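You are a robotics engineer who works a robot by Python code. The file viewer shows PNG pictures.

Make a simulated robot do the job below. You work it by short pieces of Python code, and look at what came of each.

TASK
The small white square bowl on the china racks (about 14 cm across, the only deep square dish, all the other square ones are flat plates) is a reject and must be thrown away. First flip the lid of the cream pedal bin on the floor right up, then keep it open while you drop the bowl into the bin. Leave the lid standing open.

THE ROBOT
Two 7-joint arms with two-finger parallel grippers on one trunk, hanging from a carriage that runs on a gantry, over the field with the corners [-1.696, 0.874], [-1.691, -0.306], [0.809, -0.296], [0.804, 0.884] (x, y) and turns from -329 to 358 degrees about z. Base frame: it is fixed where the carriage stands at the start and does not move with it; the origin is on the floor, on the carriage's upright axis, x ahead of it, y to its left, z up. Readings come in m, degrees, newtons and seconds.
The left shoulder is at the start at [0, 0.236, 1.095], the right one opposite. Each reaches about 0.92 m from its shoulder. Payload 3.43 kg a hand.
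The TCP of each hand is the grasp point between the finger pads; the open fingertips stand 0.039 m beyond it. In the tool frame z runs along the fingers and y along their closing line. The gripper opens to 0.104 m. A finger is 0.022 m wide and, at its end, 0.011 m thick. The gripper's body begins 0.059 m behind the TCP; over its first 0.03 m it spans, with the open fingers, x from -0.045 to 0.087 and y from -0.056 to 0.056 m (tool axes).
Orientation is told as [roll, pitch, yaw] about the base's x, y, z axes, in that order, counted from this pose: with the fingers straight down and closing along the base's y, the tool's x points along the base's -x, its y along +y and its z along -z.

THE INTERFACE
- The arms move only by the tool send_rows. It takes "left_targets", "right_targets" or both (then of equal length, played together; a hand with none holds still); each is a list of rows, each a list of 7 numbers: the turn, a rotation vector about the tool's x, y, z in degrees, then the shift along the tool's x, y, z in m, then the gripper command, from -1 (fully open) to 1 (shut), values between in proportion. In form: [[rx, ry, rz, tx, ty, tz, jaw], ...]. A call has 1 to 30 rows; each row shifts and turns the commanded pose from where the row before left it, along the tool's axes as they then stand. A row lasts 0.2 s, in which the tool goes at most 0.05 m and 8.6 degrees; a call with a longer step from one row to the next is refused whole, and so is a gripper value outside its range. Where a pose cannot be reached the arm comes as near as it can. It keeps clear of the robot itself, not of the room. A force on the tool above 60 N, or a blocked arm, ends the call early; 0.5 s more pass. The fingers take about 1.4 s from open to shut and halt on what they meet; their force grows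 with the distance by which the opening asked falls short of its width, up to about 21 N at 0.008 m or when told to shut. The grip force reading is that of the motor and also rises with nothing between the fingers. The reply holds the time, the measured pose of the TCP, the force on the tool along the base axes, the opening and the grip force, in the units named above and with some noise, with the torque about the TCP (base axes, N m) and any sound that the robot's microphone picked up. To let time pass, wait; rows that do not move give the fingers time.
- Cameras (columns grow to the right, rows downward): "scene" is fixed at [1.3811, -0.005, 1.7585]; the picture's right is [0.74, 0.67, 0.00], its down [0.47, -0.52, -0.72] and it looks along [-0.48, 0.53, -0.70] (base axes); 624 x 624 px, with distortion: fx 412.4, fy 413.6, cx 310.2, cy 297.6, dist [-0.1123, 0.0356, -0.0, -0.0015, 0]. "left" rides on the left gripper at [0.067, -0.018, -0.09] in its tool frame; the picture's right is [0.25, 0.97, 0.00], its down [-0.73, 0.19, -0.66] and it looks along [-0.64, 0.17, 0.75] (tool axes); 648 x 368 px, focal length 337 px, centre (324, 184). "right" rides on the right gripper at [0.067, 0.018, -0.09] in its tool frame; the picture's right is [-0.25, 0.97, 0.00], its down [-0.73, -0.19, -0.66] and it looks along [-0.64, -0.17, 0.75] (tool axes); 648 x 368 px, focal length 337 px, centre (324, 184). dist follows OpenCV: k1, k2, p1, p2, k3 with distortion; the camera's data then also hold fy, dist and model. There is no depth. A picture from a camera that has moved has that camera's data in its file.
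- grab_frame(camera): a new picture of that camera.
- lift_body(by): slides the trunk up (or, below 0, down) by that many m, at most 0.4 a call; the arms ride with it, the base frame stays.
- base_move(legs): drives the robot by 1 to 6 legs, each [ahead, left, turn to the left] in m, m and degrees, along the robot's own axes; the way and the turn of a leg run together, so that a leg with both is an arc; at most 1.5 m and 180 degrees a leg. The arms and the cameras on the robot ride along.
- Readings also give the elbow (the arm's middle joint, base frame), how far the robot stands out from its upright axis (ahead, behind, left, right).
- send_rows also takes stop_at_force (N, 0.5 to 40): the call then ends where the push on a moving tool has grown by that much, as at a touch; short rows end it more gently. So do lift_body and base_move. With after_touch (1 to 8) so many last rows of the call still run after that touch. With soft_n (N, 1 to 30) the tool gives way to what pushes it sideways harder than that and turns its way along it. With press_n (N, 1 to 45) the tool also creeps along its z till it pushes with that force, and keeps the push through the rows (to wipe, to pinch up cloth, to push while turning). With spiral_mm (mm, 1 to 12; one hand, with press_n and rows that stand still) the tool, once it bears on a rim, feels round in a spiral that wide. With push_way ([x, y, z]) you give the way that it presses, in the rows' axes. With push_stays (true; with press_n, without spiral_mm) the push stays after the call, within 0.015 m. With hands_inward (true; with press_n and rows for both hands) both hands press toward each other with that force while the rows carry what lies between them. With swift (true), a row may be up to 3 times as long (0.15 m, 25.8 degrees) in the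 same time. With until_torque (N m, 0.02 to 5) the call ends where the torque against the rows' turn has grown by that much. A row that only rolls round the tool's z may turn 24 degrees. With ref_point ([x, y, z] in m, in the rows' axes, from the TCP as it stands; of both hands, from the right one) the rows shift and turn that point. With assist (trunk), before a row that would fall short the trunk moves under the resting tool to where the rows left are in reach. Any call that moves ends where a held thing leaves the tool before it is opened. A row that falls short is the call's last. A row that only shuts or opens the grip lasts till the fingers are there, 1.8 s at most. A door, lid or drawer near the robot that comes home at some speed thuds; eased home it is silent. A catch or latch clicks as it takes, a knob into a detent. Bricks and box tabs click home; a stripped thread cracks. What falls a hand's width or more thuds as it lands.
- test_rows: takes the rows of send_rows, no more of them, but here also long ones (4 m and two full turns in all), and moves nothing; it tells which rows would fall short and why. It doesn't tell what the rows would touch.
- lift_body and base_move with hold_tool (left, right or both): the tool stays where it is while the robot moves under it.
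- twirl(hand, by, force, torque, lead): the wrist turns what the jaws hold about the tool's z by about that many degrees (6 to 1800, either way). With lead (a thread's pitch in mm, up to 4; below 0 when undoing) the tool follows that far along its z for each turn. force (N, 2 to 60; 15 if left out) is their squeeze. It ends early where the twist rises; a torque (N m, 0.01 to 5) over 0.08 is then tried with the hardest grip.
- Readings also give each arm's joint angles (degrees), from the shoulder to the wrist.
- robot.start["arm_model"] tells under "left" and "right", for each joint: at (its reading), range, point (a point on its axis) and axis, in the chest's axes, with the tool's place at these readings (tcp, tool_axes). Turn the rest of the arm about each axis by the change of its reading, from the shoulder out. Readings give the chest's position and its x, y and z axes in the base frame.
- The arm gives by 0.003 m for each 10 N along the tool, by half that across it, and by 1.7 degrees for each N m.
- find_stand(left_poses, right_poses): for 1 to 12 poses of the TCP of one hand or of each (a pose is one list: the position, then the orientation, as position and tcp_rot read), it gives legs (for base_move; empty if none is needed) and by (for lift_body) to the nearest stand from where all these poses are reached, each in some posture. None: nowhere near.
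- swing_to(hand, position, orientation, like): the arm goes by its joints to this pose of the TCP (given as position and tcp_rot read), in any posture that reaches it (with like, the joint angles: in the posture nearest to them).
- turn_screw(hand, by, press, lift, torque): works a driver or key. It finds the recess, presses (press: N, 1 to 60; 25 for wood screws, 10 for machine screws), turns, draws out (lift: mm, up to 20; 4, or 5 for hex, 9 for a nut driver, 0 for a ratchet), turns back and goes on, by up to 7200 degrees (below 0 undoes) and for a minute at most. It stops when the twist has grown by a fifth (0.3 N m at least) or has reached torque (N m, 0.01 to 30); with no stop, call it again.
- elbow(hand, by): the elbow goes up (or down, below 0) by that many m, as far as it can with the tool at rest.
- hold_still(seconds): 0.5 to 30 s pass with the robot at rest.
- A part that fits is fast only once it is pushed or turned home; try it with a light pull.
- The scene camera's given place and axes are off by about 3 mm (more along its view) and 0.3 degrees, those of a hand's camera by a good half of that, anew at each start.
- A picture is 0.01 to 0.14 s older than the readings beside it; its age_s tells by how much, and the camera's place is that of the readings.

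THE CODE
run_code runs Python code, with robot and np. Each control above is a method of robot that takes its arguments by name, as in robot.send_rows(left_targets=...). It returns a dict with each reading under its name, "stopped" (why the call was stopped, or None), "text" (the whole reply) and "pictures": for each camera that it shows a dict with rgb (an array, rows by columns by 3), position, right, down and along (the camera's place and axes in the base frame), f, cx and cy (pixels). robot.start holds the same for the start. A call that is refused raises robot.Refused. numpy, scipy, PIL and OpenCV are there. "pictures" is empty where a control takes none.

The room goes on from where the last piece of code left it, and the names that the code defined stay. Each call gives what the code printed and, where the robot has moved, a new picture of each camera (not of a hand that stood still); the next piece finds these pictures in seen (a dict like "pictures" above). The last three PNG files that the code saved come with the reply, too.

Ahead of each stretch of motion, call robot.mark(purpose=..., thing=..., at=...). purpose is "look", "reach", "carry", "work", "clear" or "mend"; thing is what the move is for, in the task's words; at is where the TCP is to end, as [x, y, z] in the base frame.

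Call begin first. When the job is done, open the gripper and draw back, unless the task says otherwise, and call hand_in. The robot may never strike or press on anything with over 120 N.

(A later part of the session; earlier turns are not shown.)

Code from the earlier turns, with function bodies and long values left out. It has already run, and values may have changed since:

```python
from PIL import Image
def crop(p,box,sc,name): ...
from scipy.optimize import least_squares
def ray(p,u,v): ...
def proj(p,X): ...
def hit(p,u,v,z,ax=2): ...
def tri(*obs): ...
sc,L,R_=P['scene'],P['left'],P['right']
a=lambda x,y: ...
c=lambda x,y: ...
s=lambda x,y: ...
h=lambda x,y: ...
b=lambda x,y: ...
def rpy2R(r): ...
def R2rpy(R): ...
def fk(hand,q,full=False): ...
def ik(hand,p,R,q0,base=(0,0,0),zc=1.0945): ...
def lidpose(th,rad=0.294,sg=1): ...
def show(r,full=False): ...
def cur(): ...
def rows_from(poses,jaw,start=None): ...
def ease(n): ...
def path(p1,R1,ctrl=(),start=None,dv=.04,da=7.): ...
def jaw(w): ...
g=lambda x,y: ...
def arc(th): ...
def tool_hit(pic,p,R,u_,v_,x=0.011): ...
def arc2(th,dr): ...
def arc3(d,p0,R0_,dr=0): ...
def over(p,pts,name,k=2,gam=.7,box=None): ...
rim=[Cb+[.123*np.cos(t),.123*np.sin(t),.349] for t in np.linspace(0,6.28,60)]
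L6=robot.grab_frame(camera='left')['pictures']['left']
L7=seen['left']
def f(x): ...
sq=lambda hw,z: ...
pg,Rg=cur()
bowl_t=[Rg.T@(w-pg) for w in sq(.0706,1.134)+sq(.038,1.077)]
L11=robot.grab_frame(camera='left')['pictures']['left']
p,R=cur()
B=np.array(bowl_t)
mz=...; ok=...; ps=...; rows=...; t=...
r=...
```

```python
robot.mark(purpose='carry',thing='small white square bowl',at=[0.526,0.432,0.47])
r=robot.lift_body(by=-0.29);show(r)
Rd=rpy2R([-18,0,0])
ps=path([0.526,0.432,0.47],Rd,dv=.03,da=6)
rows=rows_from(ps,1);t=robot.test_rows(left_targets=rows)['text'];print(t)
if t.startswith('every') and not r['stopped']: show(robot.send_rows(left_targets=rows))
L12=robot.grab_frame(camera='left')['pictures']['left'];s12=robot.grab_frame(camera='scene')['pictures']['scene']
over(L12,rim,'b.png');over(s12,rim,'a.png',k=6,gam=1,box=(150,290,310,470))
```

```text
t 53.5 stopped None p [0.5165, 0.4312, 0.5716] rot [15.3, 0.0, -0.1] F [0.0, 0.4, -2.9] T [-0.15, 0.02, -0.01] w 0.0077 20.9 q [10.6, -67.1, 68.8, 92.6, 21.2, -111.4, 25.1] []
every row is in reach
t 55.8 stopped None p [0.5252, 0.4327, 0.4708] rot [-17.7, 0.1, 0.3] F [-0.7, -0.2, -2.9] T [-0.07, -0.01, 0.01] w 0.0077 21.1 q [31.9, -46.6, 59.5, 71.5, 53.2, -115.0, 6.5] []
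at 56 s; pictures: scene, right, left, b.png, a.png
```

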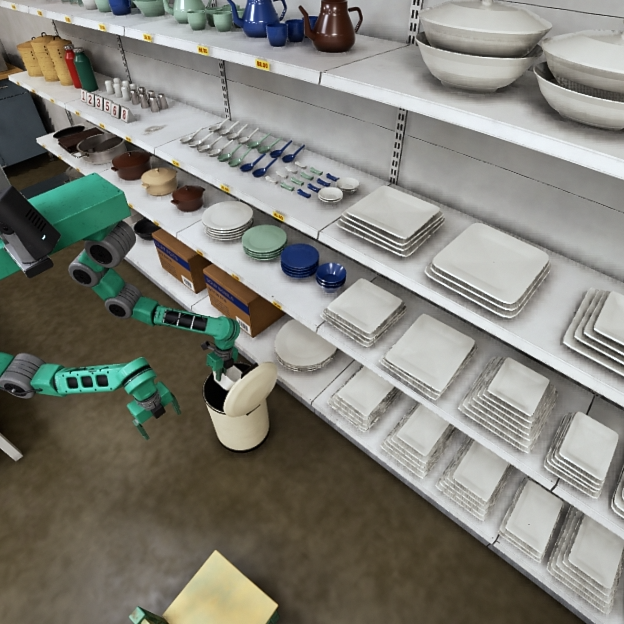

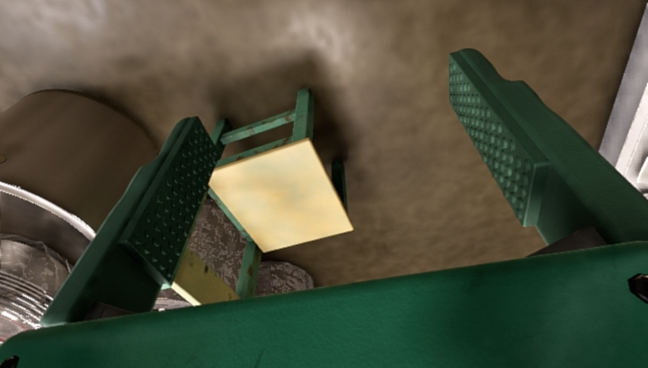

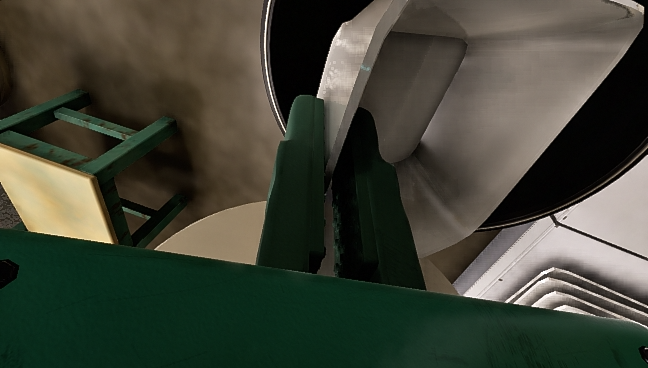

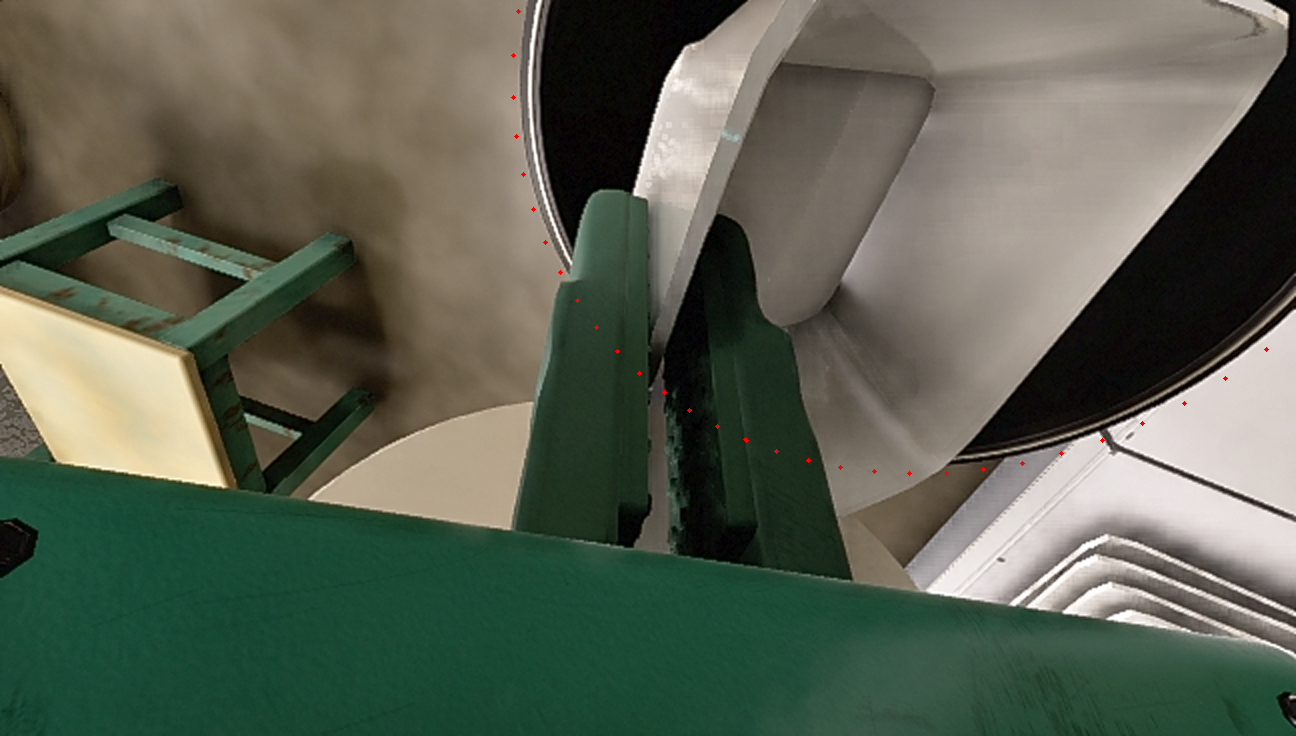

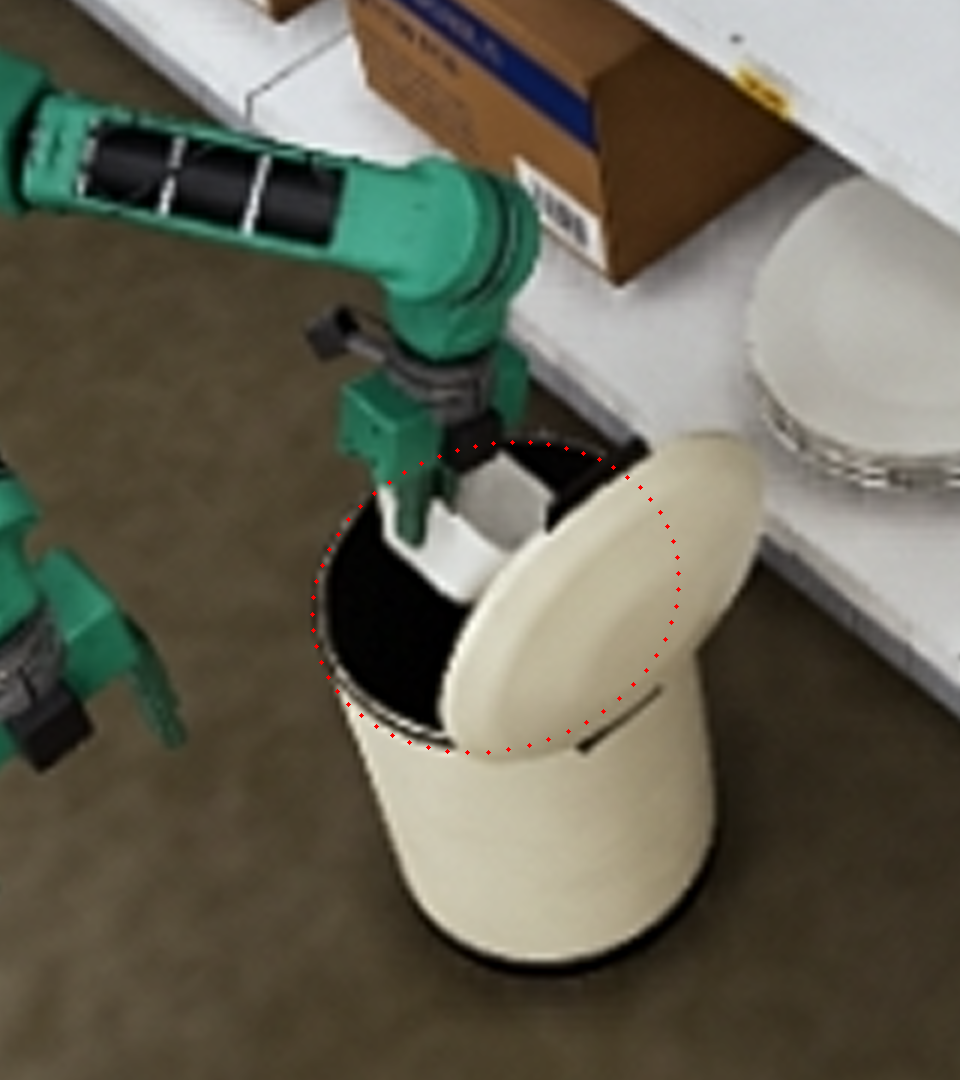

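```python
robot.mark(purpose='carry',thing='small white square bowl',at=[0.525,0.434,0.265])
ps=path([0.525,0.434,0.265],Rd,dv=.022)
rows=rows_from(ps,1);t=robot.test_rows(left_targets=rows)['text'];print(t)
if t.startswith('every'): show(robot.send_rows(left_targets=rows))
s12=robot.grab_frame(camera='scene')['pictures']['scene']
over(s12,rim,'a.png',k=6,gam=1,box=(150,290,310,470))
```

```text
every row is in reach
t 58.8 stopped None p [0.5267, 0.4329, 0.2638] rot [-18.1, -0.1, -0.4] F [0.4, 0.4, -2.1] T [-0.1, -0.01, -0.01] w 0.0077 21.2 q [32.1, -16.1, 30.7, 42.2, 39.3, -79.8, -17.4] []
at 59 s; pictures: scene, left, a.png
```

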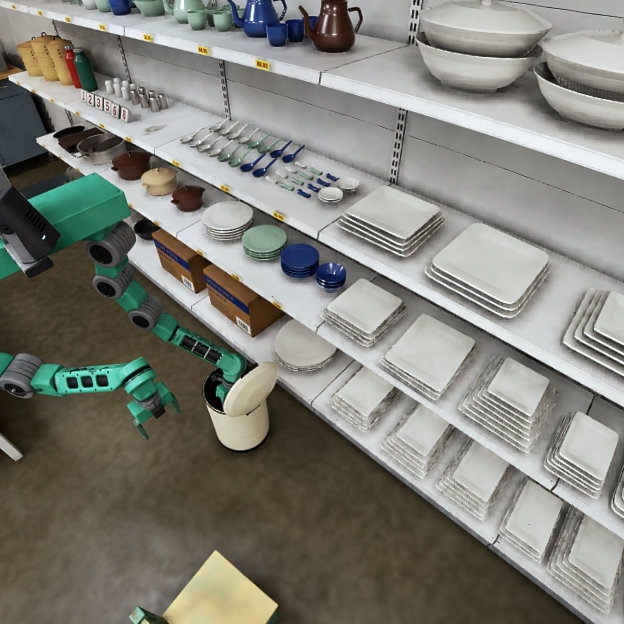

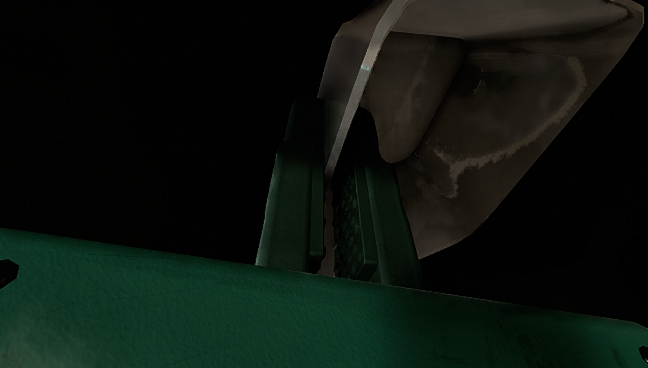

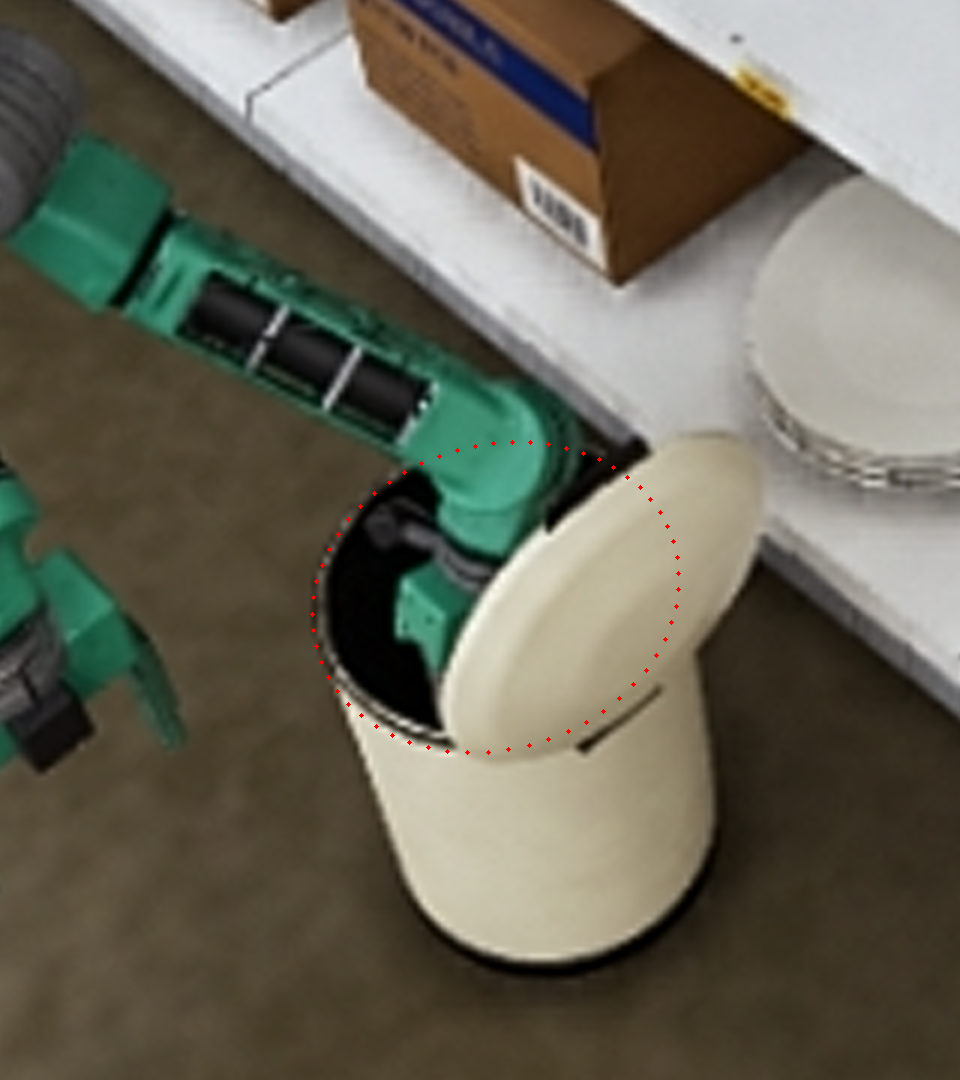

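```python
pe=[0.45,0.47,0.58]
robot.mark(purpose='clear',thing='small white square bowl',at=pe)
r=robot.send_rows(left_targets=[[0,0,0,0,0,0,jaw(.05)]]);show(r,True)
p0,R0_=cur();pm=np.array([0.522,0.45,0.42])
ps=[(p0+(pm-p0)*t,R0_) for t in np.cumsum([.4,.8,1,1,1,.9])/5.1]
ps2=path(pe,rpy2R([-8,20,0]),ctrl=[(0.515,0.46,0.52)],start=(pm,R0_),dv=.035)
rows=rows_from(ps+ps2,[jaw(.05)]*len(ps)+list(np.linspace(jaw(.055),-1,len(ps2))))
t=robot.test_rows(left_targets=rows)['text'];print(t)
if t.startswith('every') and r['left_gripper_width']>.04: show(robot.send_rows(left_targets=rows),True)
L13=robot.grab_frame(camera='left')['pictures']['left'];s13=robot.grab_frame(camera='scene')['pictures']['scene']
Image.fromarray((255*(L13['rgb']/255.)**.5).astype(np.uint8)).resize((1296,736),Image.BICUBIC).save('b.png')
Image.fromarray(np.hstack([sc['rgb'],s13['rgb'],np.clip(np.abs(sc['rgb'].astype(int)-s13['rgb'])*3,0,255).astype(np.uint8)])).save('a.png')
```

```text
time: 60.0
left_position: [0.5262, 0.4331, 0.2634]
left_tcp_rot: [-18.2, -0.1, -0.4]
left_contact_force: [-0.1, -0.3, 0.3]
left_mean force: [-0.08, -0.21, -1.0]
left_ft_torque: [0.01, -0.02, 0.01]
left_gripper_width: 0.0495
left_finger_force: 0.0
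left_joint angles: [32.2, -15.6, 30.5, 41.8, 39.4, -79.8, -17.5]
left_elbow: [0.2803, 0.3472, 0.7077]
right_position: [0.6463, 0.1407, 0.6747]
right_tcp_rot: [-0.2, 0.1, -0.2]
right_contact_force: [-0.5, -0.1, 0.1]
right_mean force: [0.08, 0.15, -0.22]
right_ft_torque: [0.02, 0.01, 0.01]
right_gripper_width: 0.1041
right_finger_force: 0.1
right_joint angles: [-35.7, -14.9, 79.1, 42.6, 51.0, -136.0, 86.7]
right_elbow: [0.343, -0.0745, 0.8143]
left joints allow a turn about the tool's z of: [150.0, -190.0]
trunk travel left (down, up): [-0.024, 0.616]
robot x, y, heading: [0.2458, 0.0937, -0.4]
stands out: [0.453, 0.121, 0.473, 0.343]
chest position: [0.247, 0.0907, 1.0089]
chest axes: [[1.0, -0.0044, 0.0], [0.0044, 1.0, 0.0], [0.0, 0.0, 1.0]]
heard: thud
every row is in reach
time: 63.9
left_position: [0.4497, 0.4695, 0.5803]
left_tcp_rot: [-7.8, 19.9, 0.2]
left_contact_force: [-0.2, -0.6, 0.4]
left_ft_torque: [-0.03, 0.03, 0.01]
left_gripper_width: 0.1041
left_finger_force: 0.1
left_joint angles: [32.5, -62.9, 82.6, 73.8, 60.3, -152.9, 32.6]
left_elbow: [0.2039, 0.2965, 0.7971]
right_position: [0.6462, 0.1406, 0.6747]
right_tcp_rot: [-0.2, 0.1, -0.2]
right_contact_force: [-0.4, -0.7, 0.2]
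right_ft_torque: [-0.02, -0.02, 0.0]
right_gripper_width: 0.1041
right_finger_force: 0.1
right_joint angles: [-35.7, -14.9, 79.1, 42.6, 51.0, -136.0, 86.7]
right_elbow: [0.343, -0.0745, 0.8143]
left joints allow a turn about the tool's z of: [210.0, -140.0]
trunk travel left (down, up): [-0.024, 0.616]
robot x, y, heading: [0.2458, 0.0937, -0.4]
stands out: [0.453, 0.209, 0.475, 0.343]
chest position: [0.2469, 0.0906, 1.0089]
chest axes: [[1.0, -0.0044, 0.0], [0.0044, 1.0, 0.0], [0.0, 0.0, 1.0]]
at 64 s; pictures: scene, left, b.png, a.png
```

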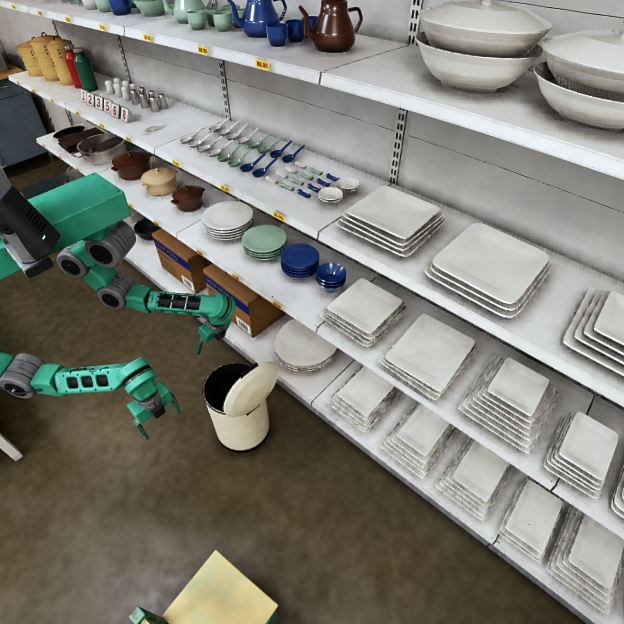

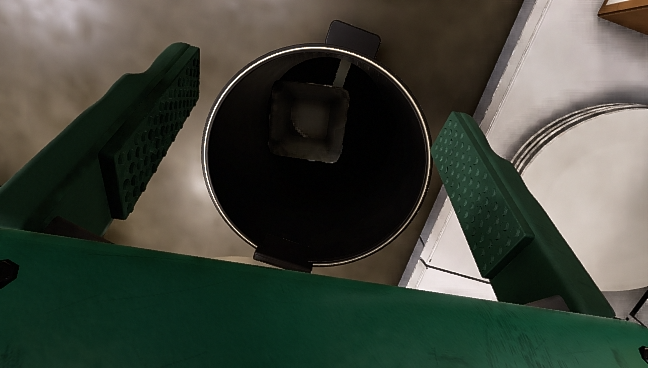

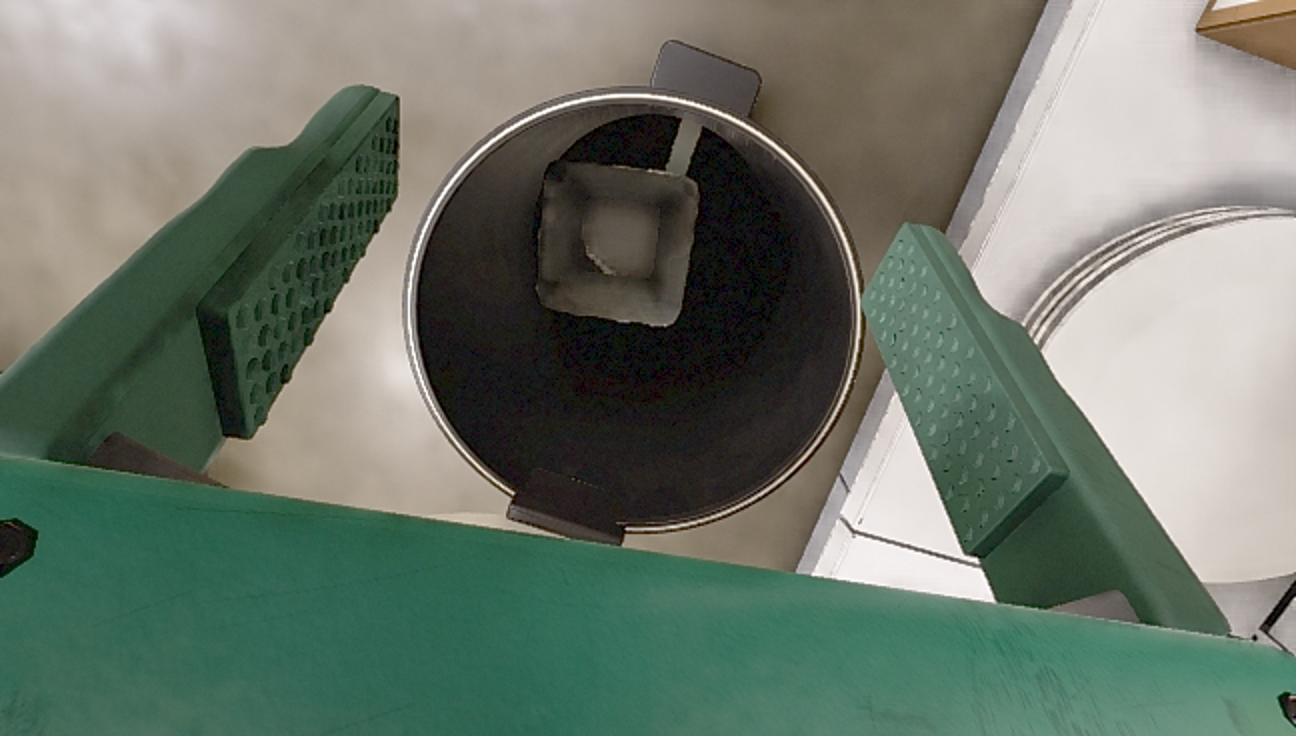

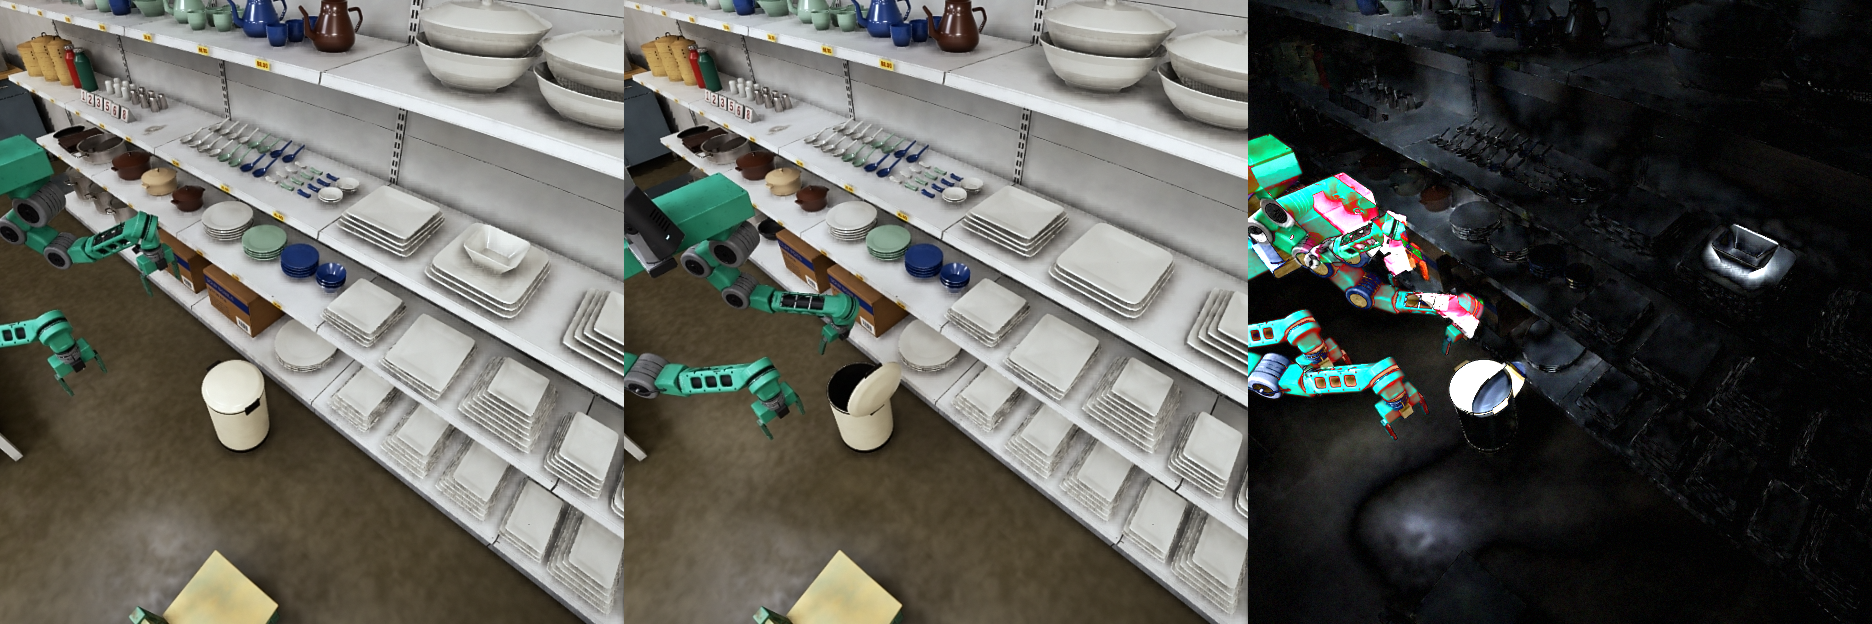

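Request:
hand_in()

```text
Handed in.
```

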